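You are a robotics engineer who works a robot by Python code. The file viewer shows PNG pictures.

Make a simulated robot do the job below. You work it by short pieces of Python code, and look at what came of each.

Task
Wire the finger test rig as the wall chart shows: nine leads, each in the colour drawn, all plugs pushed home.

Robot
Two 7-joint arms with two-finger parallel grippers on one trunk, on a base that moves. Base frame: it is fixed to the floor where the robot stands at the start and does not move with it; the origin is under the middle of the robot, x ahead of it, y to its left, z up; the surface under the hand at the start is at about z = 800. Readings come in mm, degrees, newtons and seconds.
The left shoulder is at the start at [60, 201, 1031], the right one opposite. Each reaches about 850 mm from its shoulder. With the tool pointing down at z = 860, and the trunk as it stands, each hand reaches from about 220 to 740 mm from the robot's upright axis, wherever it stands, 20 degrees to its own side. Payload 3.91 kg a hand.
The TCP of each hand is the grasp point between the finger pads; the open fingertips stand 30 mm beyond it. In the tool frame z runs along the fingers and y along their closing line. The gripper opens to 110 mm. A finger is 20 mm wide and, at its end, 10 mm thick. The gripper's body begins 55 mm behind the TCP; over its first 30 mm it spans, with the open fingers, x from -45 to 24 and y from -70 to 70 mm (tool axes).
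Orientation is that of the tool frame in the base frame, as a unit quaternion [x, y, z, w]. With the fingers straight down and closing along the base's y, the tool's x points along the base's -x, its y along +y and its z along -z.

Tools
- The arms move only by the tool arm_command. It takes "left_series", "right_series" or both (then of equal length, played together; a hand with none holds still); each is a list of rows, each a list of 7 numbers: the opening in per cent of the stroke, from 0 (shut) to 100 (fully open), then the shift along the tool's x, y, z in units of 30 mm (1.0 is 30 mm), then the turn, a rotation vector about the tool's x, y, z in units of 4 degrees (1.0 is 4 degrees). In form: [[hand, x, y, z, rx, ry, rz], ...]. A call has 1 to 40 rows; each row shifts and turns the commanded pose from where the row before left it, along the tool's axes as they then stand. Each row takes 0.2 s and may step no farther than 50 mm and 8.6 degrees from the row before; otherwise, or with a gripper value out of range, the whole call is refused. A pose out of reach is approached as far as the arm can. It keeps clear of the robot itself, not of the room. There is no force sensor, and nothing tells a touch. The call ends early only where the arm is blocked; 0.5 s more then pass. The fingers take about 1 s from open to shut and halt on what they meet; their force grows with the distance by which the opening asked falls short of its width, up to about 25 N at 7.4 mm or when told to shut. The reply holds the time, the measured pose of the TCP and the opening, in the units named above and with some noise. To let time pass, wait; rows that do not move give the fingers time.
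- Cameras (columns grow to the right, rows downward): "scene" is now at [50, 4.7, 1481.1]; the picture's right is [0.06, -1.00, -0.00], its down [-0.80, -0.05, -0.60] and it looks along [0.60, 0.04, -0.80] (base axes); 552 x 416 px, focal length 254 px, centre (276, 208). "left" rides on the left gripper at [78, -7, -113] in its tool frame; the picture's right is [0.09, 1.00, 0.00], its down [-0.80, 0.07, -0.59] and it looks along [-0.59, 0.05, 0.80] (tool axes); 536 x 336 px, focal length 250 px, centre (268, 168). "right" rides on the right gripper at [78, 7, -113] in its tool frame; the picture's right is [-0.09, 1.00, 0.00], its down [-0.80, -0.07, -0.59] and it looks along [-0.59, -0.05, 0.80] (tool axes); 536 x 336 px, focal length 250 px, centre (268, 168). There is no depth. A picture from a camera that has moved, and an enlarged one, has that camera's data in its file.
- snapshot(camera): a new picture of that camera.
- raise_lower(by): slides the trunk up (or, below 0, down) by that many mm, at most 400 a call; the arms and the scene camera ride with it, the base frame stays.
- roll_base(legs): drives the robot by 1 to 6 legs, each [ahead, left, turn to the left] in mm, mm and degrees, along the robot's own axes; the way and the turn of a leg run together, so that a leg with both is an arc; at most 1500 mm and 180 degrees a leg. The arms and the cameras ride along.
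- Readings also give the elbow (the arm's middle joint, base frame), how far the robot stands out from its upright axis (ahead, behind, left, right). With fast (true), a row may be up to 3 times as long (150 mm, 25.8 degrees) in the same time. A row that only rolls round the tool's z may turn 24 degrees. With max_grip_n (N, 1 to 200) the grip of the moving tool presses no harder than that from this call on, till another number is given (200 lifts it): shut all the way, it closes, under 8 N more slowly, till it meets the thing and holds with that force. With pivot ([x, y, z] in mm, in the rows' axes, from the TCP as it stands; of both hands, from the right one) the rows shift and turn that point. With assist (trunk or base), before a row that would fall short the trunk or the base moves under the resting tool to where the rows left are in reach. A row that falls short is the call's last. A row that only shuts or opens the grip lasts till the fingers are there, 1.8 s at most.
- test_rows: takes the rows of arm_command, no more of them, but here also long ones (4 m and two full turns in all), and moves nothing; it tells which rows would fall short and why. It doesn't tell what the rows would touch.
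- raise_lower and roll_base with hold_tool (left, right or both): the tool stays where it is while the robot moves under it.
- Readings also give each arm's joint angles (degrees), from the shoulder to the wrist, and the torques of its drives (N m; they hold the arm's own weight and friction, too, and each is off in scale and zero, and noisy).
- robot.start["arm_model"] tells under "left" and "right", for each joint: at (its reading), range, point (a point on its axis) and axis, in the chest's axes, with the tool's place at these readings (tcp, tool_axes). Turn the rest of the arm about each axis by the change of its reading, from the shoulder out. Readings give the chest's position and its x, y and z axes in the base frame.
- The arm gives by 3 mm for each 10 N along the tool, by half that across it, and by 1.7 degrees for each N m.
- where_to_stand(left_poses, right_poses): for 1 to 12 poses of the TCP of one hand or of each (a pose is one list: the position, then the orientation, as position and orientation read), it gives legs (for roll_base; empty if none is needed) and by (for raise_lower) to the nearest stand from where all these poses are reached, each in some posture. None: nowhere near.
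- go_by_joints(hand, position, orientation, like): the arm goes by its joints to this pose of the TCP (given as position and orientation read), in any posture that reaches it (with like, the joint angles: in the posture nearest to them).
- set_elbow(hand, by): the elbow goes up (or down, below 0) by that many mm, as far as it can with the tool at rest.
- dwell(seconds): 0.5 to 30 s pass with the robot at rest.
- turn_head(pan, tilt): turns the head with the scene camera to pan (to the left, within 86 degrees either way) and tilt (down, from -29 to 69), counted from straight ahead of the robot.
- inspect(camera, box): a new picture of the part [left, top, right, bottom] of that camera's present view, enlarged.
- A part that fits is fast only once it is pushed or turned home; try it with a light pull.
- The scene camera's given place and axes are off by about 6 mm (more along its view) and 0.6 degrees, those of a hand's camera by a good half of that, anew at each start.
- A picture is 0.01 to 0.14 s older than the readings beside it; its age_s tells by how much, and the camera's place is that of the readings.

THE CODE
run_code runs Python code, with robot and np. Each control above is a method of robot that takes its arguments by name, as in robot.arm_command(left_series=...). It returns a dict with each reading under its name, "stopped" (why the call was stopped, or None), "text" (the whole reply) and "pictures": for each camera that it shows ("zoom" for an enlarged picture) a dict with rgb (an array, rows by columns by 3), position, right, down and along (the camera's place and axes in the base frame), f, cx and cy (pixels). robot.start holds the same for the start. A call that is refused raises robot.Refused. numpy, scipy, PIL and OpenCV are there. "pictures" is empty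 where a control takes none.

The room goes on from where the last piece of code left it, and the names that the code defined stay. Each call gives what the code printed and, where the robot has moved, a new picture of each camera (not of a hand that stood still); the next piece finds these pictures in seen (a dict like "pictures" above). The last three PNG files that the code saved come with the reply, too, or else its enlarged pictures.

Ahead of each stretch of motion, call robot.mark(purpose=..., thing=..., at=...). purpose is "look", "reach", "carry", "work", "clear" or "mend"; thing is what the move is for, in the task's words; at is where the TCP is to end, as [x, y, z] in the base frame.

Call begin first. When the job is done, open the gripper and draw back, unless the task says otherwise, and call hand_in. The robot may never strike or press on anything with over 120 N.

Request:
begin()

```text
The code runs in /workdir/runs/start0.
t: 0.0
left_position: [431.6, 115.8, 1090.3]
left_orientation: [0.001, 1.0, 0.0, 0.0]
left_gripper_width: 110.4
left_joint angles: [-22.3, 19.2, 3.4, 89.5, -19.4, 80.9, 30.3]
left_joint torques: [-3.34, -9.18, 2.55, -7.97, 0.16, 0.08, -0.14]
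left_elbow: [160.7, 270.9, 1348.0]
right_position: [405.2, -187.8, 1104.6]
right_orientation: [0.001, 1.0, 0.0, 0.0]
right_gripper_width: 110.0
right_joint angles: [-8.2, 9.8, 10.9, 94.4, -20.9, 83.3, 22.9]
right_joint torques: [-3.61, -7.71, 2.16, -8.66, 0.0, 0.0, -0.01]
right_elbow: [117.6, -309.8, 1348.3]
trunk travel left (down, up): [-475.0, 115.0]
robot x, y, heading: [-1.8, -1.7, 0.0]
stands out: [482.0, 287.0, 343.0, 380.0]
chest position: [1.5, -0.1, 1030.3]
chest axes: [[1.0, 0.0, -0.0015], [0.0, 1.0, 0.0002], [0.0015, -0.0002, 1.0]]
head pan, tilt: [3.7, 52.8]
at 0 s; pictures: scene, right, left
```

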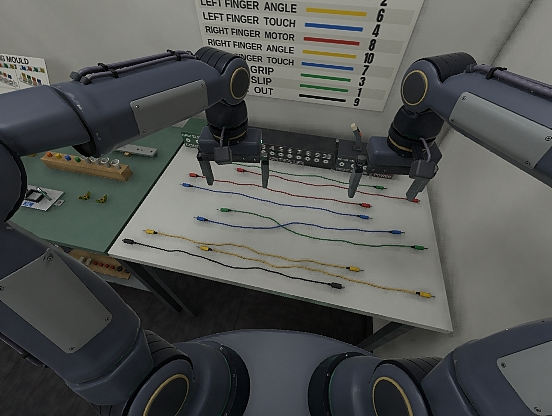

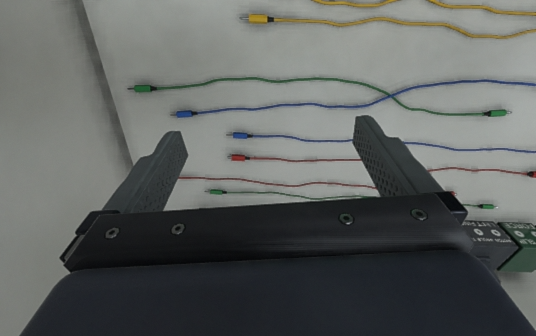

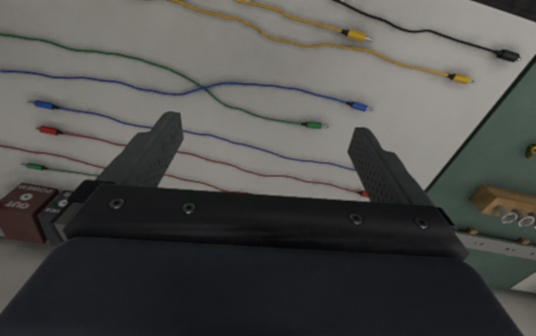

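```python
import numpy as np, json
from PIL import Image
print(robot.start.keys())
print(robot.start['arm_model'])
for k,v in robot.start['pictures'].items():
    print(k,{a:b for a,b in v.items() if a!='rgb'})
r=robot.inspect(camera='scene',box=[180,0,430,120]); Image.fromarray(r['pictures']['zoom']['rgb']).save('a.png'); print(r['text'])
r=robot.inspect(camera='scene',box=[170,110,430,230]); Image.fromarray(r['pictures']['zoom']['rgb']).save('b.png')
r=robot.inspect(camera='scene',box=[100,150,460,340]); Image.fromarray(r['pictures']['zoom']['rgb']).save('c.png')
```

```text
dict_keys(['stopped', 'text', 't', 'left_position', 'left_orientation', 'left_gripper_width', 'left_joint angles', 'left_joint torques', 'left_elbow', 'right_position', 'right_orientation', 'right_gripper_width', 'right_joint angles', 'right_joint torques', 'right_elbow', 'trunk travel left (down, up)', 'robot x, y, heading', 'stands out', 'chest position', 'chest axes', 'head pan, tilt', 'pictures', 'arm_model'])
{'left': {'at': [-22.32, 19.16, 3.43, 89.47, -19.4, 80.9, 30.34], 'range': [[-129.0, 129.0], [-84.0, 118.0], [-147.0, 147.0], [2.0, 152.0], [-164.0, 164.0], [-115.0, 115.0], [-172.0, 172.0]], 'point': [[58.6, 146.4, -150.9], [58.4, 201.6, 0.3], [89.1, 222.6, 94.6], [160.5, 271.6, 314.8], [245.7, 221.8, 299.2], [426.6, 116.0, 266.1], [426.7, 115.9, 196.1]], 'axis': [[-0.0014, 0.3431, 0.9393], [0.3802, 0.869, -0.3168], [-0.3022, -0.207, -0.9305], [0.4318, 0.8405, -0.3272], [-0.8526, 0.4987, 0.156], [0.5051, 0.8631, 0.0009], [-0.0024, 0.0003, 1.0]], 'slides': [False, False, False, False, False, False, False], 'tcp': [427.1, 115.9, 61.1], 'tool_axes': [[-1.0, 0.0, -0.0024], [0.0, 1.0, -0.0003], [0.0024, -0.0003, -1.0]]}, 'right': {'at': [-8.2, 9.77, 10.94, 94.36, -20.91, 83.33, 22.9], 'range':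 [[-129.0, 129.0], [-84.0, 118.0], [-147.0, 147.0], [2.0, 152.0], [-164.0, 164.0], [-115.0, 115.0], [-172.0, 172.0]], 'point': [[58.6, -146.1, -150.8], [58.4, -201.2, 0.4], [75.3, -233.2, 95.1], [114.7, -307.7, 316.2], [206.1, -269.2, 304.8], [400.3, -187.3, 280.5], [400.4, -187.3, 210.5]], 'axis': [[0.0014, 0.3427, -0.9394], [-0.1432, 0.9298, 0.339], [0.1665, -0.315, 0.9344], [-0.3256, 0.8769, 0.3537], [0.9154, 0.386, -0.1142], [-0.3887, 0.9214, -0.001], [0.0022, -0.0001, -1.0]], 'slides': [False, False, False, False, False, False, False], 'tcp': [400.7, -187.3, 75.5], 'tool_axes': [[-1.0, 0.0005, -0.0022], [0.0005, 1.0, -0.0001], [0.0022, -0.0001, -1.0]]}}
scene {'position': array([  50. ,    4.7, 1481.1]), 'right': array([ 6.37e-02, -9.98e-01, -3.00e-04]), 'down': array([-0.7955, -0.0506, -0.6038]), 'along': array([ 0.6026,  0.0387, -0.7971]), 'f': 253.6, 'cx': 276.0, 'cy': 208.0, 'age_s': 0.022}
right {'position': array([ 325.4, -179.6, 1217.4]), 'right': array([8.860e-02, 9.961e-01, 5.000e-04]), 'down': array([ 0.8013, -0.0715,  0.594 ]), 'along': array([ 0.5917, -0.0522, -0.8045]), 'f': 249.8, 'cx': 268.0, 'cy': 168.0, 'age_s': 0.045}
left {'position': array([ 351.8,  108.7, 1203. ]), 'right': array([-0.0898,  0.9959,  0.0021]), 'down': array([0.8003, 0.0709, 0.5953]), 'along': array([ 0.5928,  0.0552, -0.8034]), 'f': 249.8, 'cx': 268.0, 'cy': 168.0, 'age_s': 0.041}
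2.21 times; it has an f, cx and cy of its own
at 0 s; pictures: a.png, b.png, c.png
```

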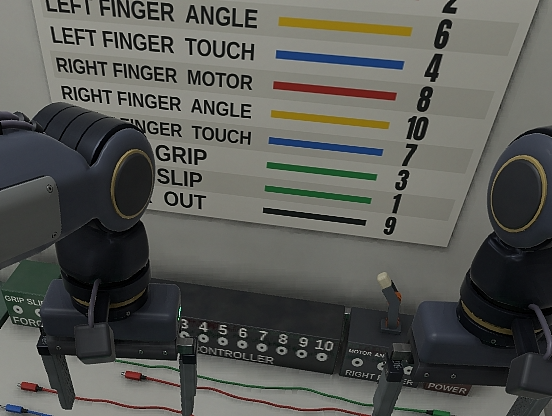

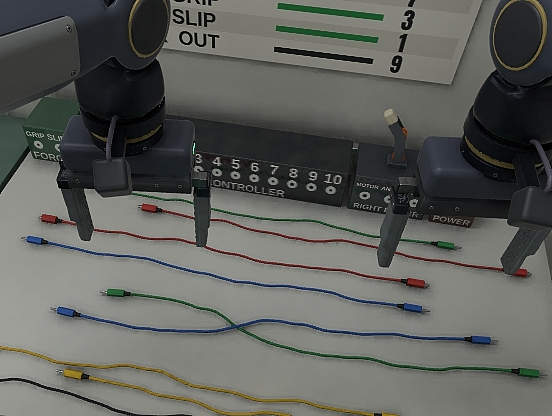

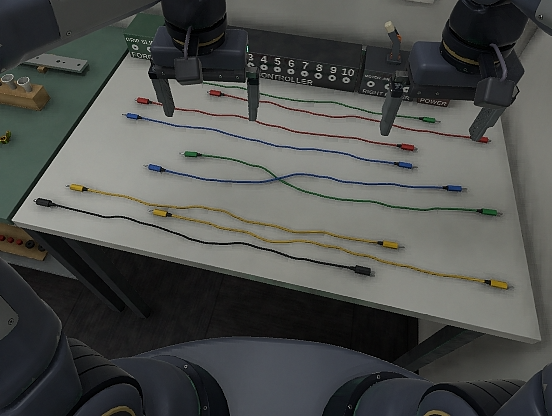

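```python
robot.mark(purpose='look',thing='wall chart',at=[431.6,115.8,1090.3])
r=robot.turn_head(pan=0,tilt=22)
print(r['text'])
Image.fromarray(r['pictures']['scene']['rgb']).save('a.png')
r=robot.inspect(camera='scene',box=[180,70,450,290]); Image.fromarray(r['pictures']['zoom']['rgb']).save('b.png')
```

```text
t: 1.4
left_position: [431.7, 115.5, 1090.7]
left_orientation: [0.001, 1.0, 0.0, -0.001]
left_gripper_width: 110.4
left_joint angles: [-22.3, 19.2, 3.4, 89.3, -19.4, 81.0, 30.3]
left_joint torques: [-3.22, -9.2, 2.93, -7.96, 0.15, 0.09, -0.12]
left_elbow: [160.7, 270.9, 1348.0]
right_position: [405.3, -188.0, 1104.9]
right_orientation: [0.001, 1.0, 0.0, -0.001]
right_gripper_width: 110.0
right_joint angles: [-8.2, 9.8, 10.9, 94.2, -20.9, 83.4, 22.8]
right_joint torques: [-3.41, -7.53, 2.15, -8.47, 0.02, 0.04, -0.04]
right_elbow: [117.6, -309.8, 1348.3]
trunk travel left (down, up): [-475.0, 115.0]
robot x, y, heading: [-1.8, -1.7, 0.0]
stands out: [482.0, 287.0, 343.0, 380.0]
chest position: [1.5, -0.1, 1030.3]
chest axes: [[1.0, 0.0, -0.0015], [0.0, 1.0, 0.0002], [0.0015, -0.0002, 1.0]]
head pan, tilt: [0.0, 22.1]
Traceback (most recent call last):
  File "code2", line 5, in <module>
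    Image.fromarray(r['pictures']['scene']['rgb']).save('a.png')
                    ~~~~~~~~~~~~~^^^^^^^^^
KeyError: 'scene'
at 1 s; pictures: scene
```

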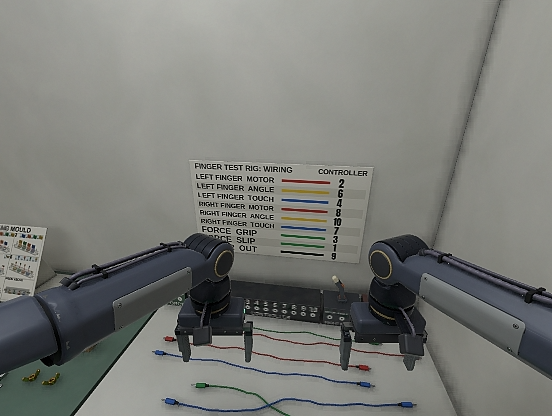

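```python
def zoom(cam,box,name=None):
    r=robot.inspect(camera=cam,box=[int(b) for b in box]); p=r['pictures']['zoom']
    if name: Image.fromarray(p['rgb']).save(name)
    return p
Z1=zoom('scene',[180,150,385,275],'a.png')
Z2=zoom('scene',[230,270,330,345],'b.png')
Z3=zoom('scene',[310,265,410,340],'c.png')
for Z in (Z1,Z2): print({a:b for a,b in Z.items() if a!='rgb'},Z['rgb'].shape)
```

```text
{'position': array([ 7.0600e+01, -2.0000e-01,  1.5294e+03]), 'right': array([ 1.e-04, -1.e+00, -2.e-04]), 'down': array([-3.773e-01,  1.000e-04, -9.261e-01]), 'along': array([ 9.261e-01,  2.000e-04, -3.773e-01]), 'f': 682.9, 'cx': 258.5, 'cy': 195.9, 'age_s': 0.017} (416, 552, 3)
{'position': array([ 7.0600e+01, -2.0000e-01,  1.5294e+03]), 'right': array([ 1.e-04, -1.e+00, -2.e-04]), 'down': array([-3.773e-01,  1.000e-04, -9.261e-01]), 'along': array([ 9.261e-01,  2.000e-04, -3.773e-01]), 'f': 1399.9, 'cx': 253.9, 'cy': -341.2, 'age_s': 0.017} (416, 552, 3)
at 1 s; pictures: a.png, b.png, c.png
```

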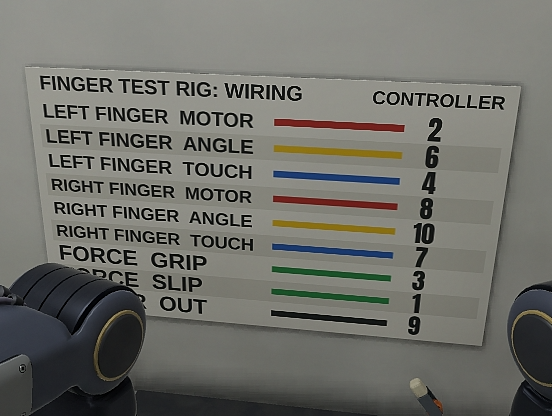

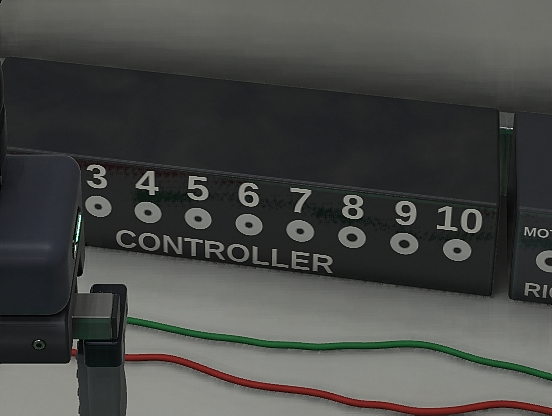

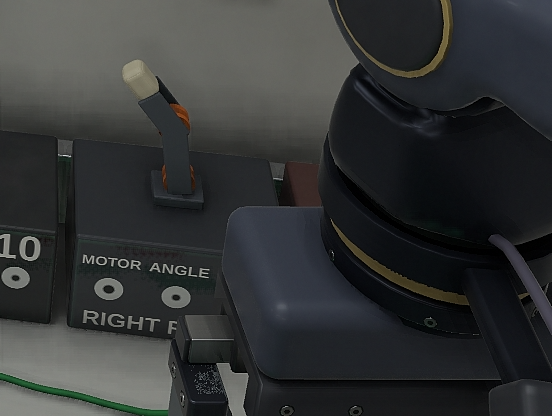

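```python
def ray(p,u,v):
    d=p['along']+p['right']*(u-p['cx'])/p['f']+p['down']*(v-p['cy'])/p['f']
    return np.array(p['position'],float),d/np.linalg.norm(d)
def onz(p,u,v,z):
    o,d=ray(p,u,v); return o+d*(z-o[2])/d[2]
def proj(p,X):
    X=np.asarray(X,float)-p['position']; z=X@p['along']
    return np.stack([p['cx']+p['f']*(X@p['right'])/z,p['cy']+p['f']*(X@p['down'])/z],-1)
def tri(rays):
    A=np.zeros((3,3));b=np.zeros(3)
    for o,d in rays:
        M=np.eye(3)-np.outer(d,d);A+=M;b+=M@o
    X=np.linalg.solve(A,b)
    return X,[round(float(np.linalg.norm(np.cross(X-o,d))),2) for o,d in rays]
Z4=zoom('scene',[140,280,232,350],'a.png')
robot.mark(purpose='look',thing='leads',at=[431.6,115.8,1090.3])
r=robot.turn_head(pan=0,tilt=50)
S=robot.snapshot(camera='scene')['pictures']['scene']
Image.fromarray(S['rgb']).resize((1104,832),Image.LANCZOS).save('b.png')
print({a:b for a,b in S.items() if a!='rgb'})
```

```text
{'position': array([ 5.3000e+01, -2.0000e-01,  1.4848e+03]), 'right': array([ 1.e-04, -1.e+00, -2.e-04]), 'down': array([-0.7677,  0.    , -0.6408]), 'along': array([ 6.408e-01,  2.000e-04, -7.677e-01]), 'f': 253.6, 'cx': 276.0, 'cy': 208.0, 'age_s': 0.05}
at 3 s; pictures: scene, a.png, b.png
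```

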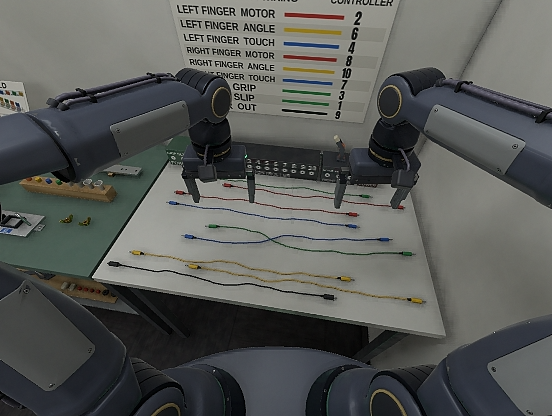

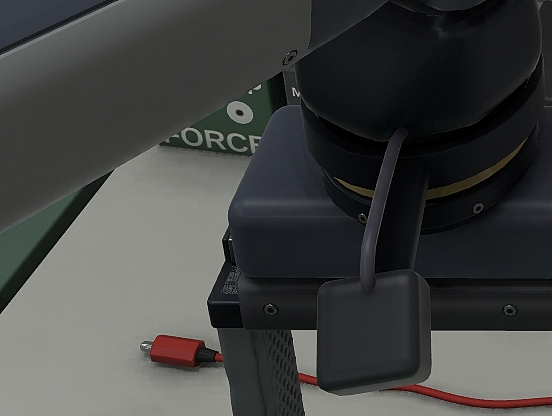

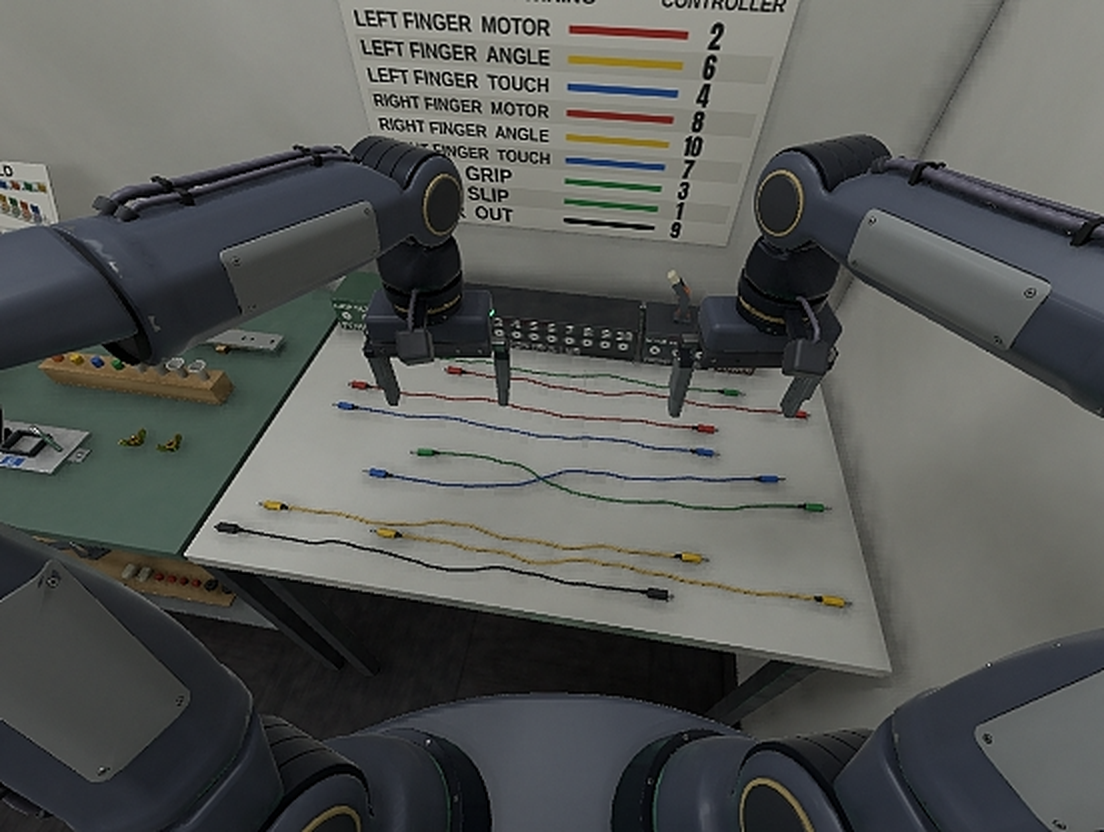

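```python
R0=robot.snapshot(camera='right')['pictures']['right']; L0=robot.snapshot(camera='left')['pictures']['left']
ZA=zoom('scene',[300,250,392,319],'a.png')
ZB=zoom('right',[200,0,290,56],'b.png')
ZC=zoom('right',[120,70,270,170],'c.png')
for Z in (ZA,ZB,ZC): print({a:b for a,b in Z.items() if a!='rgb'},Z['rgb'].shape)
for uv in [(93,276),(445,336),(410,190),(163,168)]: print(uv,onz(S,*uv,800).round())
```

```text
{'position': array([ 5.3000e+01, -2.0000e-01,  1.4848e+03]), 'right': array([ 1.e-04, -1.e+00, -2.e-04]), 'down': array([-0.7677,  0.    , -0.6408]), 'along': array([ 6.408e-01,  2.000e-04, -7.677e-01]), 'f': 1521.6, 'cx': -144.0, 'cy': -251.0, 'age_s': 0.05} (416, 552, 3)
{'position': array([ 325.7, -179.9, 1217.9]), 'right': array([8.860e-02, 9.961e-01, 6.000e-04]), 'down': array([ 0.8019, -0.0716,  0.5931]), 'along': array([ 0.5908, -0.0521, -0.8051]), 'f': 1487.6, 'cx': 405.0, 'cy': 1000.5, 'age_s': 0.04} (336, 536, 3)
{'position': array([ 325.7, -179.9, 1217.9]), 'right': array([8.860e-02, 9.961e-01, 6.000e-04]), 'down': array([ 0.8019, -0.0716,  0.5931]), 'along': array([ 0.5908, -0.0521, -0.8051]), 'f': 839.3, 'cx': 513.3, 'cy': 329.3, 'age_s': 0.04} (336, 536, 3)
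(93, 276) [370. 526. 800.]
(445, 336) [ 212. -418.  800.]
(410, 190) [ 712. -501.  800.]
(163, 168) [836. 458. 800.]
at 3 s; pictures: a.png, b.png, c.png
```

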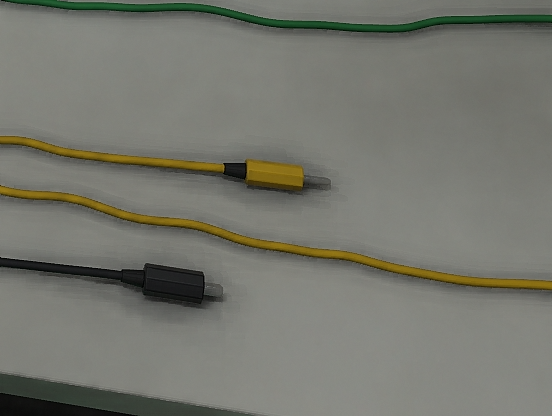

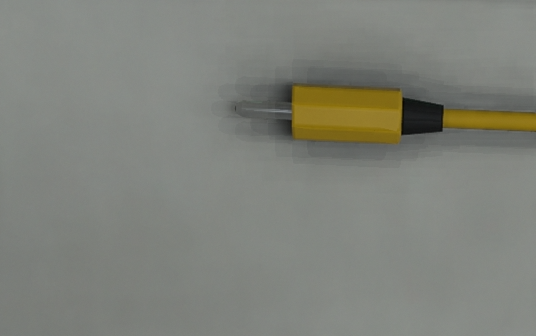

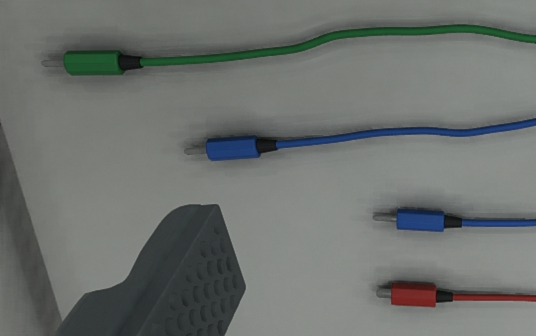

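```python
print('tip',tri([ray(ZA,331,183),ray(ZB,235,107)]))
print('front',tri([ray(ZA,303,179),ray(ZB,292,112)]))
print('back',tri([ray(ZA,246,172),ray(ZB,402,116)]))
print('boot end',tri([ray(ZA,223,169),ray(ZB,443,118)]))
for uv in [(235,107),(292,112),(402,116),(443,118),(347,87),(347,141)]: print(onz(ZB,*uv,807).round(1))
ZD=zoom('scene',[240,135,332,204],'a.png')
ZE=zoom('right',[446,200,536,280],'b.png')
ZF=zoom('left',[0,160,130,260],'c.png')
```

```text
tip (array([ 361.22209522, -226.26327073,  792.04209809]), [1.51, 1.51])
front (array([ 363.17389736, -212.67272991,  792.84684558]), [1.93, 1.93])
back (array([ 366.20704648, -185.65945303,  794.25273786]), [1.91, 1.91])
boot end (array([ 367.7841997 , -175.32153664,  793.69973113]), [1.54, 1.54])
[ 360.7 -223.4  807. ]
[ 363. -210.  807.]
[ 366.1 -184.   807. ]
[ 367.4 -174.3  807. ]
[ 359.1 -196.4  807. ]
[ 370.1 -197.6  807. ]
at 3 s; pictures: a.png, b.png, c.png
```

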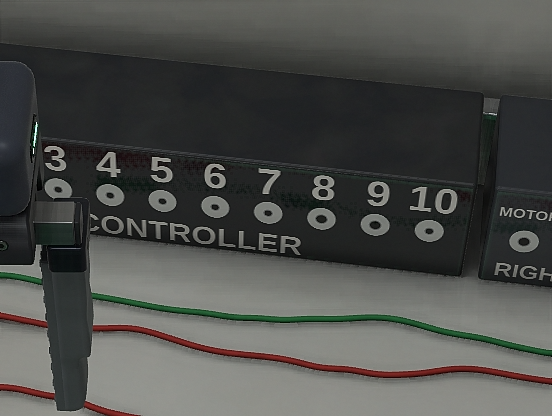

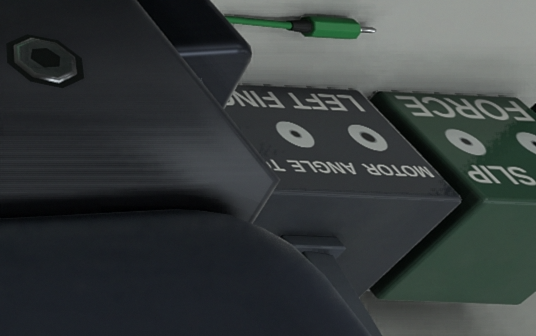

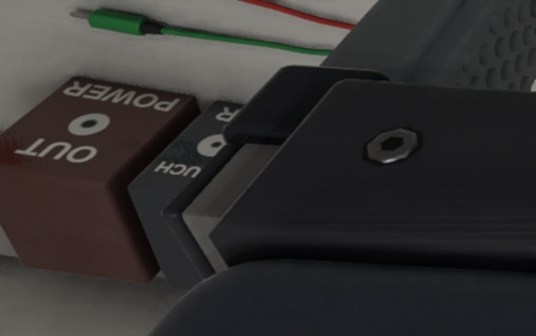

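```python
for zt in (790,800):
    a=onz(ZD,461,275,zt); b=onz(ZD,92,240,zt); print(a.round(),b.round(), np.degrees(np.arctan2(*(b-a)[[0,1]])))
    t=(b-a)/np.linalg.norm(b-a); n=np.array([t[1],-t[0],0])
    def onp(p,u,v,P0,n):
        o,d=ray(p,u,v); return o+d*((P0-o)@n)/(d@n)
    for uv in [(57,189),(110,195),(162,201),(215,207),(268,213),(321,219),(375,225),(429,231),(523,241),(476,187)]:
        print(onp(ZD,*uv,a,n).round(1))
    print('others',onp(ZE,367,137,a,n).round(),onp(ZE,294,134,a,n).round(),onp(ZE,467,142,a,n).round(),onp(ZF,89,124,a,n).round(),onp(ZF,212,146,a,n).round())
    print(onz(ZE,372,94,zt),onz(ZF,72,77,zt),onz(ZF,197,97,zt))
```

```text
[ 773. -160.  790.] [806.  83. 790.] 7.846202549066436
[808.8 103.  832. ]
[804.1  68.5 831. ]
[799.4  34.8 830. ]
[7.947e+02 6.000e-01 8.291e+02]
[790.  -33.4 828.1]
[785.4 -67.2 827.2]
[ 780.6 -101.5  826.3]
[ 775.9 -135.7  825.5]
[ 767.8 -194.7  824.4]
[ 772.6 -160.1  864.9]
others [837. 307. 839.] [831. 266. 839.] [845. 363. 840.] [ 746. -351.  826.] [ 756. -281.  829.]
[862.03833449 355.6401375  790.        ] [ 742.59641326 -386.87965538  790.        ] [ 753.22763751 -314.40051663  790.        ]
[ 762. -158.  800.] [795.  82. 800.] 7.846202549066439
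[797.9 101.5 841.4]
[793.3  67.5 840.5]
[788.7  34.3 839.4]
[7.840e+02 6.000e-01 8.385e+02]
[779.4 -32.9 837.6]
[774.8 -66.3 836.7]
[ 770.2 -100.1  835.8]
[ 765.5 -133.8  835. ]
[ 757.5 -191.9  833.9]
[ 762.2 -157.8  873.8]
others [825. 296. 848.] [819. 256. 848.] [832. 350. 850.] [ 737. -341.  835.] [ 746. -272.  838.]
[849.50413645 343.12459327 800.        ] [ 733.14802397 -374.89901543  800.        ] [ 743.52208266 -304.17312145  800.        ]
at 3 s; pictures: none, as the robot has not moved
```

```python
import cv2
def tiles(cam,box,step=None):
    W,H=(552,416) if cam=='scene' else (536,336)
    w,h=(92,69) if cam=='scene' else (89,56)
    if step: w,h=step
    out=[]
    nx=int(np.ceil((box[2]-box[0]-6)/(w-6))); ny=int(np.ceil((box[3]-box[1]-6)/(h-6)))
    for y in np.linspace(box[1],box[3]-h,max(ny,1)):
        for x in np.linspace(box[0],box[2]-w,max(nx,1)):
            out.append(zoom(cam,[round(x),round(y),round(x)+w,round(y)+h]))
    return out
def warp(ps,O,ex,ey,W,H):
    # picture of the plane O+ex*col+ey*row
    cc,rr=np.meshgrid(np.arange(W),np.arange(H))
    X=np.asarray(O,float)+cc[...,None]*np.asarray(ex,float)+rr[...,None]*np.asarray(ey,float)
    img=np.zeros((H,W,3),np.uint8); best=np.zeros((H,W))
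    for p in ps:
        uv=proj(p,X)-0.5; h,w=p['rgb'].shape[:2]
        m=np.minimum(np.minimum(uv[...,0],w-1-uv[...,0]),np.minimum(uv[...,1],h-1-uv[...,1]))
        m[((X-p['position'])@p['along'])<=0]=-1
        im=cv2.remap(p['rgb'],uv[...,0].astype(np.float32),uv[...,1].astype(np.float32),cv2.INTER_LINEAR)
        k=m>best; img[k]=im[k]; best[k]=m[k]
    return img
T0=tiles('scene',[90,125,450,340]); print(len(T0))
img=warp(T0,[950,620,803],[0,-1,0],[-1,0,0],1150,770)
im2=img.copy()
for x in range(200,951,100): cv2.putText(im2,str(x),(2,950-x),0,0.4,(255,255,0),1); cv2.line(im2,(0,950-x),(12,950-x),(255,255,0))
for y in range(-500,601,100): cv2.putText(im2,str(y),(620-y,12),0,0.4,(255,255,0),1); cv2.line(im2,(620-y,0),(620-y,12),(255,255,0))
Image.fromarray(im2).save('a.png')
ZG=zoom('right',[340,105,450,200],'b.png')
```

```text
20
at 3 s; pictures: a.png, b.png
```

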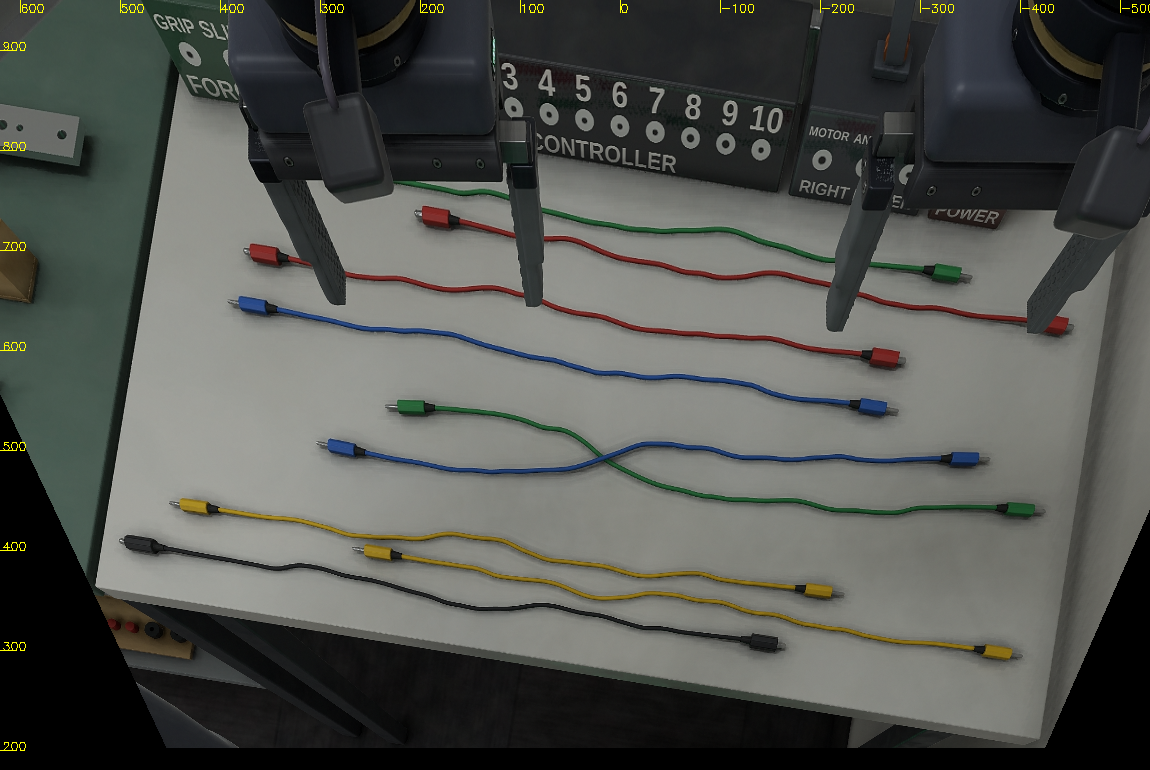

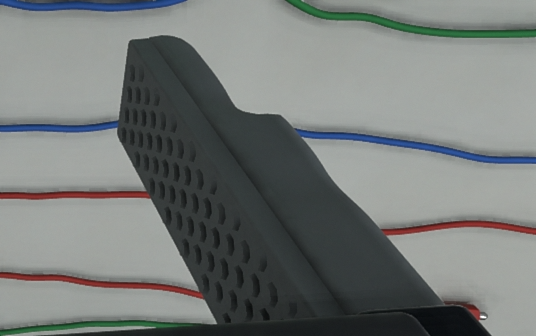

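```python
from scipy.spatial.transform import Rotation as Rot
from scipy.optimize import least_squares
def m2(c,r): return np.array([950-r,620-c,803.])
PL={'g1L':np.array([783,285,803.]),'g1R':m2(947,273),'r1L':m2(436,217),'r1R':m2(1055,325),'r2L':m2(264,254),'r2R':m2(885,357),
 'b1L':m2(252,305),'b1R':m2(873,407),'g2L':m2(411,407),'g2R':m2(1021,510),'b2L':m2(341,448),'b2R':m2(965,459),
 'y1L':m2(194,506),'y1R':m2(818,591),'y2L':m2(378,552),'y2R':m2(998,652),'kL':m2(140,544),'kR':m2(764,642)}
def zoom_at(cam,X,base=None,scale=1.0):
    if base is None: base=robot.snapshot(camera=cam)['pictures'][cam]
    u,v=proj(base,X); H,W=base['rgb'].shape[:2]
    if not(0<u<W and 0<v<H): return None
    w,h=((92,69) if cam=='scene' else (89,56)); w=int(w*scale);h=int(h*scale)
    x=int(np.clip(round(u-w/2),0,W-w)); y=int(np.clip(round(v-h/2),0,H-h))
    p=zoom(cam,[x,y,x+w,y+h]); p['cam']=cam
    return p
def cmask(rgb,c):
    a=cv2.GaussianBlur(rgb.astype(np.float32),(0,0),0.8); R,G,B=a[...,0],a[...,1],a[...,2]
    s=R+G+B+20
    if c=='r': return (R-np.maximum(G,B))/s>0.16
    if c=='g': return (G-np.maximum(R,B))/s>0.10
    if c=='b': return (B-R)/s>0.17
    if c=='y': return ((np.minimum(R,G)-B)/s>0.14)
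    if c=='k': return (R+G+B)/3<0.5*np.median((R+G+B)/3)
def plugblob(p,X,c):
    m=cmask(p['rgb'],c).astype(np.uint8)
    d=(X-p['position'])@p['along']; s=p['f']/d
    k=max(3,int(s*(8.5 if c=='k' else 6))|1)
    mo=cv2.morphologyEx(m,cv2.MORPH_OPEN,cv2.getStructuringElement(cv2.MORPH_ELLIPSE,(k,k)))
    n,lab,st,cen=cv2.connectedComponentsWithStats(mo)
    if n<2: return None
    uv=proj(p,X); i=1+np.argmin(np.linalg.norm(cen[1:]+.5-uv,axis=1))
    if np.linalg.norm(cen[i]-uv)>25*s: return None
    mm=(lab==i).astype(np.uint8)
    if c!='k': mm=cv2.dilate(mm,np.ones((k//2|1,k//2|1),np.uint8))&m
    ys,xs=np.nonzero(mm)
    return dict(uv=np.array([xs.mean()+.5,ys.mean()+.5]),mask=mm,area=len(xs)/s**2)
def sheet(items,name,cols=6,size=(180,120)):
    rows=(len(items)+cols-1)//cols; out=np.zeros((rows*size[1],cols*size[0],3),np.uint8)
    for i,(im,t) in enumerate(items):
        im=cv2.resize(im,size,interpolation=cv2.INTER_AREA).copy(); cv2.putText(im,t,(2,12),0,0.4,(255,255,255),1)
        out[(i//cols)*size[1]:(i//cols+1)*size[1],(i%cols)*size[0]:(i%cols+1)*size[0]]=im
    Image.fromarray(out).save(name)
def crop(im,uv,w,h):
    return cv2.getRectSubPix(im,(int(w),int(h)),(float(uv[0]),float(uv[1])))
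def outline(p,mask):
    im=p['rgb'].copy(); cs,_=cv2.findContours(mask.astype(np.uint8),cv2.RETR_LIST,cv2.CHAIN_APPROX_NONE); cv2.drawContours(im,cs,-1,(255,0,255),1); return im
def survey(names,cams=('scene','left','right')):
    items=[];obs=[]
    for cam in cams:
        base=robot.snapshot(camera=cam)['pictures'][cam]
        for k in names:
            p=zoom_at(cam,PL[k],base)
            if p is None: continue
            b=plugblob(p,PL[k],k[0])
            if b is None: continue
            obs.append((k,p,b['uv'],b)); items.append((crop(outline(p,b['mask']),b['uv'],180,120),f"{len(obs)-1} {cam} {k} {b['area']:.0f}"))
    return obs,items
obs0,items=survey(list(PL))
sheet(items,'a.png')
```

```text
at 3 s; pictures: a.png
```

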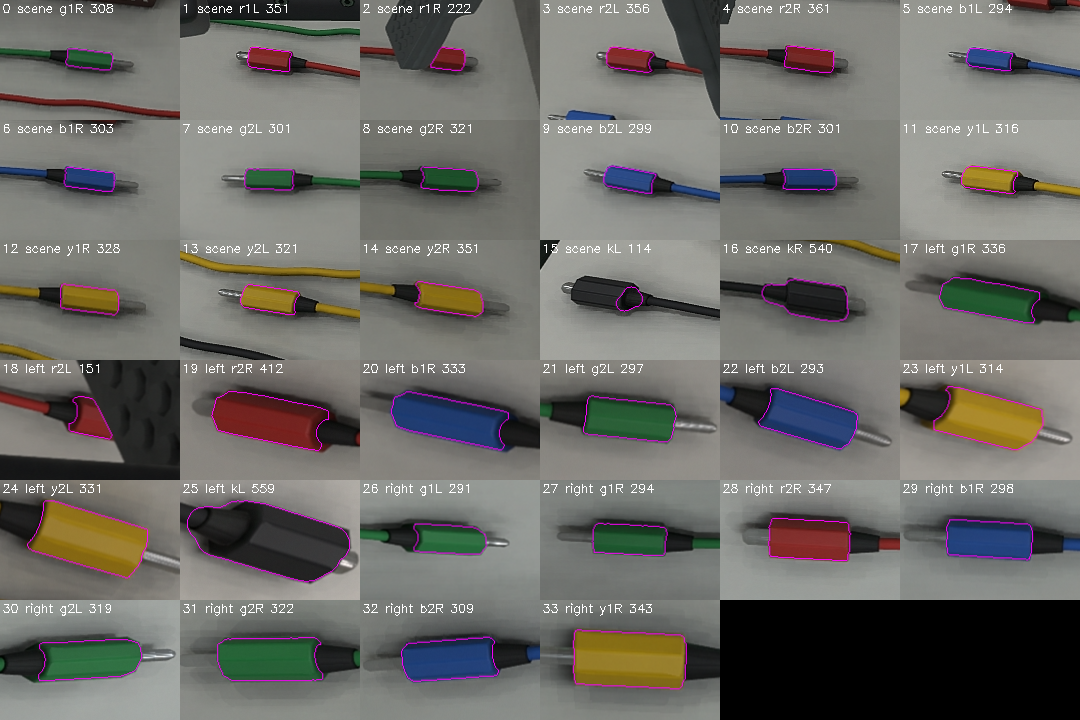

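```python
st=robot.snapshot(camera='left'); print(st['text'])
def getstate():
    return robot.dwell
FT={}
FT['L1']=zoom('left',[125,100,214,156]);FT['L2']=zoom('left',[325,118,414,174])
FT['R1']=zoom('right',[122,122,211,178]);FT['R2']=zoom('right',[335,105,424,161])
CAMT={'left':(np.array([78,-7,-113.]),np.array([[0.09,1,0],[-0.8,0.07,-0.59],[-0.59,0.05,0.8]])),'right':(np.array([78,7,-113.]),np.array([[-0.09,1,0],[-0.8,-0.07,-0.59],[-0.59,-0.05,0.8]]))}
for h in ('left','right'):
    p=robot.start['pictures'][h]; Rt=Rot.from_quat(robot.start[h+'_orientation']).as_matrix(); t=np.array(robot.start[h+'_position'])
    print(h,Rt.T@(p['position']-t),Rt.T@p['right'],Rt.T@p['down'],Rt.T@p['along'], robot.start[h+'_orientation'])
ims=[]
for k,p in FT.items():
    h='left' if k[0]=='L' else 'right'
    Rt=Rot.from_quat(r[h+'_orientation']).as_matrix(); t=np.array(r[h+'_position'])
    im=np.clip(p['rgb'].astype(float)*1.8,0,255).astype(np.uint8).copy()
    s=-1 if k[1]=='1' else 1
    pts=np.array([[10,s*55.1,0],[10,s*55.1,30],[-10,s*55.1,30],[-10,s*55.1,0]])
    uv=proj(p,pts@Rt.T+t); print(k,uv.round(1).tolist())
    cv2.polylines(im,[uv.round().astype(np.int32)],False,(255,0,0),1); ims.append(im)
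Image.fromarray(np.vstack([np.hstack(ims[:2]),np.hstack(ims[2:])])).save('a.png')
```

```text
taken
left [  79.78564041   -7.25958564 -112.7       ] [ 0.09179162  0.99571841 -0.0021    ] [-0.8001566   0.07250046 -0.5953    ] [-0.59268841  0.05638549  0.8034    ] [0.001, 1.0, 0.0, 0.0]
right [  79.81624038    8.04038376 -112.8       ] [-8.66076248e-02  9.96275208e-01 -5.00000000e-04] [-0.8014414  -0.06989726 -0.594     ] [-0.59180322 -0.0510165   0.8045    ] [0.001, 1.0, 0.0, 0.0]
L1 [[228.9, 237.8], [327.3, 89.6], [348.9, 257.7], [262.4, 422.1]]
L2 [[272.7, 226.0], [179.4, 69.1], [127.3, 225.0], [204.6, 394.7]]
R1 [[246.7, 202.1], [341.8, 45.6], [393.9, 201.7], [315.0, 371.1]]
R2 [[209.5, 211.8], [113.6, 64.1], [92.4, 231.4], [176.7, 395.3]]
at 3 s; pictures: a.png
```

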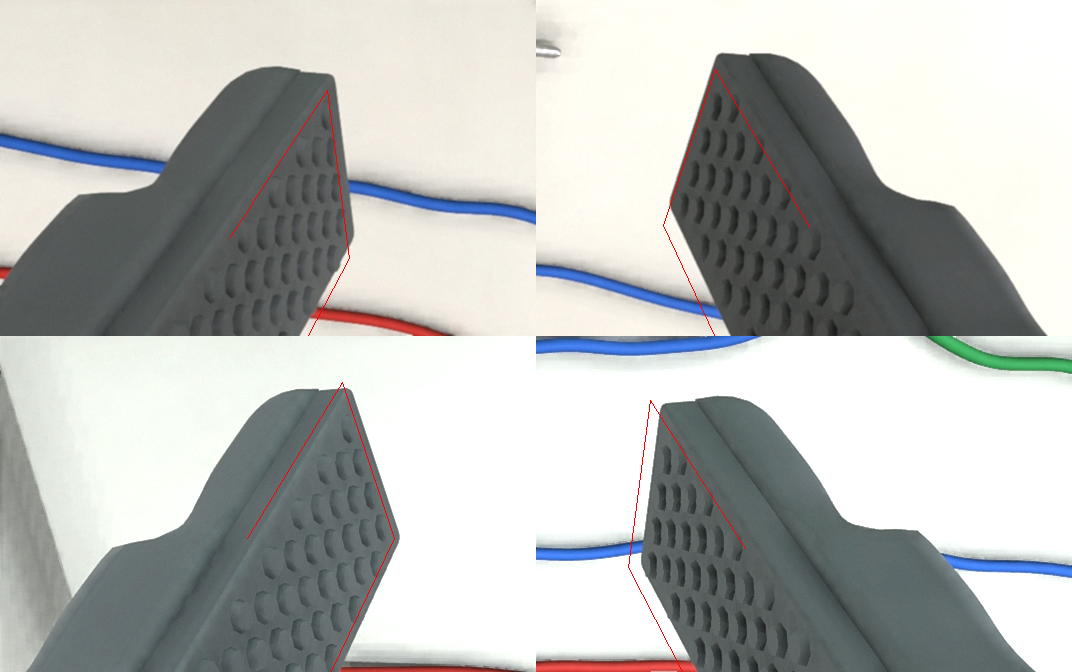

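```python
CORR={c:np.zeros(6) for c in ('scene','left','right')}
def corr(p,d=None):
    if d is None: d=CORR[p['cam']]
    M=np.stack([p['right'],p['down'],p['along']],1)
    U,_,Vt=np.linalg.svd(M); M=U@Vt
    M2=M@Rot.from_rotvec(np.radians(d[3:6])).as_matrix()
    q=dict(p); q['position']=p['position']+M@d[:3]; q['right'],q['down'],q['along']=M2.T
    return q
DIM={'g':[27,10.5],'b':[27,10.5],'y':[27,11.5],'r':[27,13],'k':[28,15]}
def prism(c,a,L,W,roll=0,up=(0,0,1)):
    a=np.asarray(a,float); up=np.asarray(up,float); s=np.cross(up,a); s/=np.linalg.norm(s); up=np.cross(a,s)
    an=np.radians(22.5+45*np.arange(8)+roll); rr=W/2/np.cos(np.pi/8)
    ring=rr*(np.cos(an)[:,None]*s+np.sin(an)[:,None]*up)
    return np.vstack([c+ring+a*L/2,c+ring-a*L/2])
def hullpts(mask,n=48):
    cs,_=cv2.findContours(mask.astype(np.uint8),cv2.RETR_EXTERNAL,cv2.CHAIN_APPROX_NONE); c=max(cs,key=len)
    h=cv2.convexHull(c); pts=c[:,0,:].astype(float)
    d=np.array([cv2.pointPolygonTest(h,(float(x),float(y)),True) for x,y in pts])
    pts=pts[d<1.2]+.5
    return pts[np.linspace(0,len(pts)-1,n).astype(int)]
def hulldist(uv,pts):
    h=uv[cv2.convexHull(uv.astype(np.float32),returnPoints=False)[:,0]]
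    e=np.roll(h,-1,0)-h; ln=np.linalg.norm(e,axis=1); k=ln>1e-6; h=h[k]; e=e[k]/ln[k,None]
    n=np.stack([e[:,1],-e[:,0]],1); n*=np.sign(((h-h.mean(0))*n).sum(1))[:,None]
    return ((pts[:,None,:]-h[None])*n[None]).sum(2).max(1)+0.5
def adir(yaw): return np.array([np.cos(np.radians(yaw)),np.sin(np.radians(yaw)),0])
good=[i for i in range(len(obs0)) if i not in (2,15,16,18,25)]
PO=[(obs0[i][0],obs0[i][1],hullpts(obs0[i][3]['mask'])) for i in good]
# finger corner observations, in the tool frame
def tooltf(rr,h): return Rot.from_quat(rr[h+'_orientation']).as_matrix(),np.array(rr[h+'_position'],float)
for k,p in FT.items(): p['cam']='left' if k[0]=='L' else 'right'
FO=[]
for k,pts in dict(L1=[(333.5,76),(354.5,233.5)],L2=[(181.5,54),(133.5,203.5)],R1=[(351.5,54),(400.5,202.5)],R2=[(126.5,69),(105.5,232.5)]).items():
    p=FT[k]; Rt,t=tooltf(r,p['cam']); s=-1 if k[1]=='1' else 1
    for x,uv in zip((10,-10),pts): FO.append((p,Rt@np.array([x,s*55.0,30])+t,np.array(uv)))
names=sorted({o[0] for o in PO}); cams=['scene','left','right']
def unpack(x):
    C={c:x[6*i:6*i+6] for i,c in enumerate(cams)}; zt=x[18]
    D={c:x[19+2*i:21+2*i] for i,c in enumerate('gbyr')}
    P={k:x[27+3*i:30+3*i] for i,k in enumerate(names)}
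    return C,zt,D,P
SIG={'scene':np.array([4,4,8,.4,.4,.4]),'left':np.array([2.2,2.2,4,.25,.25,.25]),'right':np.array([2.2,2.2,4,.25,.25,.25])}
def res(x):
    C,zt,D,P=unpack(x); out=[C[c]/SIG[c] for c in cams]
    for k,p,pts in PO:
        L,W=D[k[0]]; q=corr(p,C[p['cam']])
        out.append(hulldist(proj(q,prism(np.array([P[k][0],P[k][1],zt+W/2]),adir(P[k][2]),L,W)),pts)/2.5)
    for p,X,uv in FO: out.append((proj(corr(p,C[p['cam']]),X)-uv)/2.5)
    return np.concatenate(out)
x0=np.concatenate([np.zeros(18),[797],np.ravel([DIM[c] for c in 'gbyr']),np.ravel([[PL[k][0],PL[k][1],80 if k[-1]=='L' else -98] for k in names])])
sol=least_squares(res,x0,diff_step=None,x_scale=1.0,jac='3-point',max_nfev=30)
C,zt,D,P=unpack(sol.x); cov=np.linalg.inv(sol.jac.T@sol.jac); sd=np.sqrt(np.diag(cov))
np.set_printoptions(precision=2,suppress=True,linewidth=160)
print('rms',np.sqrt(np.mean(sol.fun**2))*2.5,'zt',zt,sd[18]); print(C); print(sd[:18]); print(D)
for k in names: print(k,P[k])
print(sol.fun[-16:]*2.5)
```

```text
rms 0.8328899446374706 zt 798.0685759880807 1.3256471537738337
{'scene': array([-3.19,  2.26,  4.87,  0.42,  0.21, -0.31]), 'left': array([ 0.15,  2.66, -0.35,  0.21, -0.21, -0.02]), 'right': array([-1.43, -0.9 ,  0.96, -0.12,  0.08,  0.12])}
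[1.63 1.63 1.06 0.13 0.11 0.06 0.27 0.46 0.36 0.15 0.08 0.07 0.3  0.4  0.35 0.13 0.09 0.06]
{'g': array([24.74, 10.57]), 'b': array([25.03, 10.35]), 'y': array([25.57, 10.64]), 'r': array([24.98, 12.44])}
b1L [647.58 365.19  79.85]
b1R [ 549.96 -252.08  -98.58]
b2L [505.92 276.57  78.77]
b2R [ 498.31 -343.98  -90.59]
g1L [788.32 290.97  79.57]
g1R [ 685.38 -326.75  -98.95]
g2L [546.96 208.05  88.14]
g2R [ 447.66 -399.37  -94.5 ]
r1L [736.68 183.81  80.18]
r2L [697.79 353.19  79.7 ]
r2R [ 598.75 -263.72  -98.32]
y1L [446.39 421.34  81.48]
y1R [ 365.5  -197.54  -97.58]
y2L [401.54 239.8   81.22]
y2R [ 304.69 -376.07  -98.74]
[ 1.27 -5.33  1.4   6.22  0.4  -3.88 -3.34  3.95 -1.5  -3.67  1.67  4.3   0.51 -2.32 -0.68  2.02]
at 3 s; pictures: none, as the robot has not moved
```

```python
for c in cams: CORR[c]=C[c].copy()
ZT=zt
for c in 'gbyr': DIM[c]=list(D[c])
YAW={}
for k in names: PL[k]=np.array([P[k][0],P[k][1],ZT+DIM[k[0]][1]/2]); YAW[k]=P[k][2]
for Z,c in ((ZD,'scene'),(ZE,'right'),(ZF,'left'),(Z2,'scene'),(Z3,'scene'),(Z4,'scene')): Z['cam']=c
e=[onz(corr(ZD),461,275,ZT),onz(corr(ZD),92,240,ZT),onz(corr(ZE),372,94,ZT),onz(corr(ZE),240,87,ZT),onz(corr(ZF),72,77,ZT),onz(corr(ZF),197,97,ZT),onz(corr(Z2),492,296,ZT),onz(corr(Z2),90,247,ZT)]
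e=np.array(e); print(e)
A=np.polyfit(e[:,1],e[:,0],1); print(A,np.degrees(np.arctan(A[0])),e[:,0]-np.polyval(A,e[:,1]))
ang=-np.degrees(np.arctan(A[0])); U=adir(ang); V=adir(ang+90); UF=np.array([A[1],0,0])@U
def uvz(X): X=np.asarray(X); return np.stack([X@U,X@V,X[...,2]],-1)
def xyz(u,v,z): return U*u+V*v+np.array([0,0,z])
print('face u',UF)
for uv in [(57,189),(110,195),(162,201),(215,207),(268,213),(321,219),(375,225),(429,231),(523,241),(476,187)]: print(uvz(onp(corr(ZD),*uv,U*UF,U)))
for Z,uv in [(ZE,(367,137)),(ZE,(294,134)),(ZE,(467,142)),(ZE,(460,198)),(ZF,(89,124)),(ZF,(212,146)),(ZF,(128,184))]: print(uvz(onp(corr(Z),*uv,U*UF,U)))
print('finger base',uvz(onz(corr(Z3),177,208,872)),uvz(onz(corr(ZE),343,248,872)))
Zf=zoom('scene',[310,120,402,189],'a.png');Zf['cam']='scene'
for k in PL: print(k,uvz(PL[k]).round(),round(YAW.get(k,0)-ang,1))
```

```text
[[ 771.91 -158.25  798.07]
 [ 803.21   82.11  798.07]
 [ 854.38  345.89  798.07]
 [ 840.72  265.22  798.07]
 [ 736.73 -381.79  798.07]
 [ 747.07 -310.05  798.07]
 [ 771.99 -158.51  798.07]
 [ 812.86  109.44  798.07]]
[  0.16 796.47] 9.07678185170554 [ 0.72 -6.38  2.65  1.87  1.26  0.13  0.84 -1.09]
face u 786.4979365149045
[786.5  230.24 833.19]
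[786.5  195.31 833.14]
[786.5  161.27 833.  ]
[786.5  126.81 832.95]
[786.5   92.59 832.9 ]
[786.5   58.6  832.86]
[786.5   24.21 832.9 ]
[786.5   -9.93 832.95]
[786.5  -68.73 833.39]
[786.5  -34.11 872.29]
[786.5  444.22 833.69]
[786.5  401.27 833.86]
[786.5  502.96 834.11]
[786.5  465.78 873.17]
[ 786.5  -225.91  833.41]
[ 786.5  -157.02  834.9 ]
[ 786.5  -179.12  871.26]
finger base [ 824.56 -111.34  872.  ] [836.05 432.26 872.  ]
g1L [733. 412. 803.] 88.6
g1R [ 728. -215.  803.] -89.9
r1L [698. 298. 804.] 89.3
r1R [ 686. -331.  803.] 9.1
r2L [633. 459. 804.] 88.8
r2R [ 633. -166.  804.] -89.2
b1L [582. 463. 803.] 88.9
b1R [ 583. -162.  803.] -89.5
g2L [507. 292. 803.] 97.2
g2R [ 505. -324.  803.] -85.4
b2L [456. 353. 803.] 87.8
b2R [ 546. -261.  803.] -81.5
y1L [374. 486. 803.] 90.6
y1R [ 392. -137.  803.] -88.5
y2L [359. 300. 803.] 90.3
y2R [ 360. -323.  803.] -89.7
kL [325. 538. 803.] 9.1
kR [327. -94. 803.] 9.1
at 3 s; pictures: a.png
```

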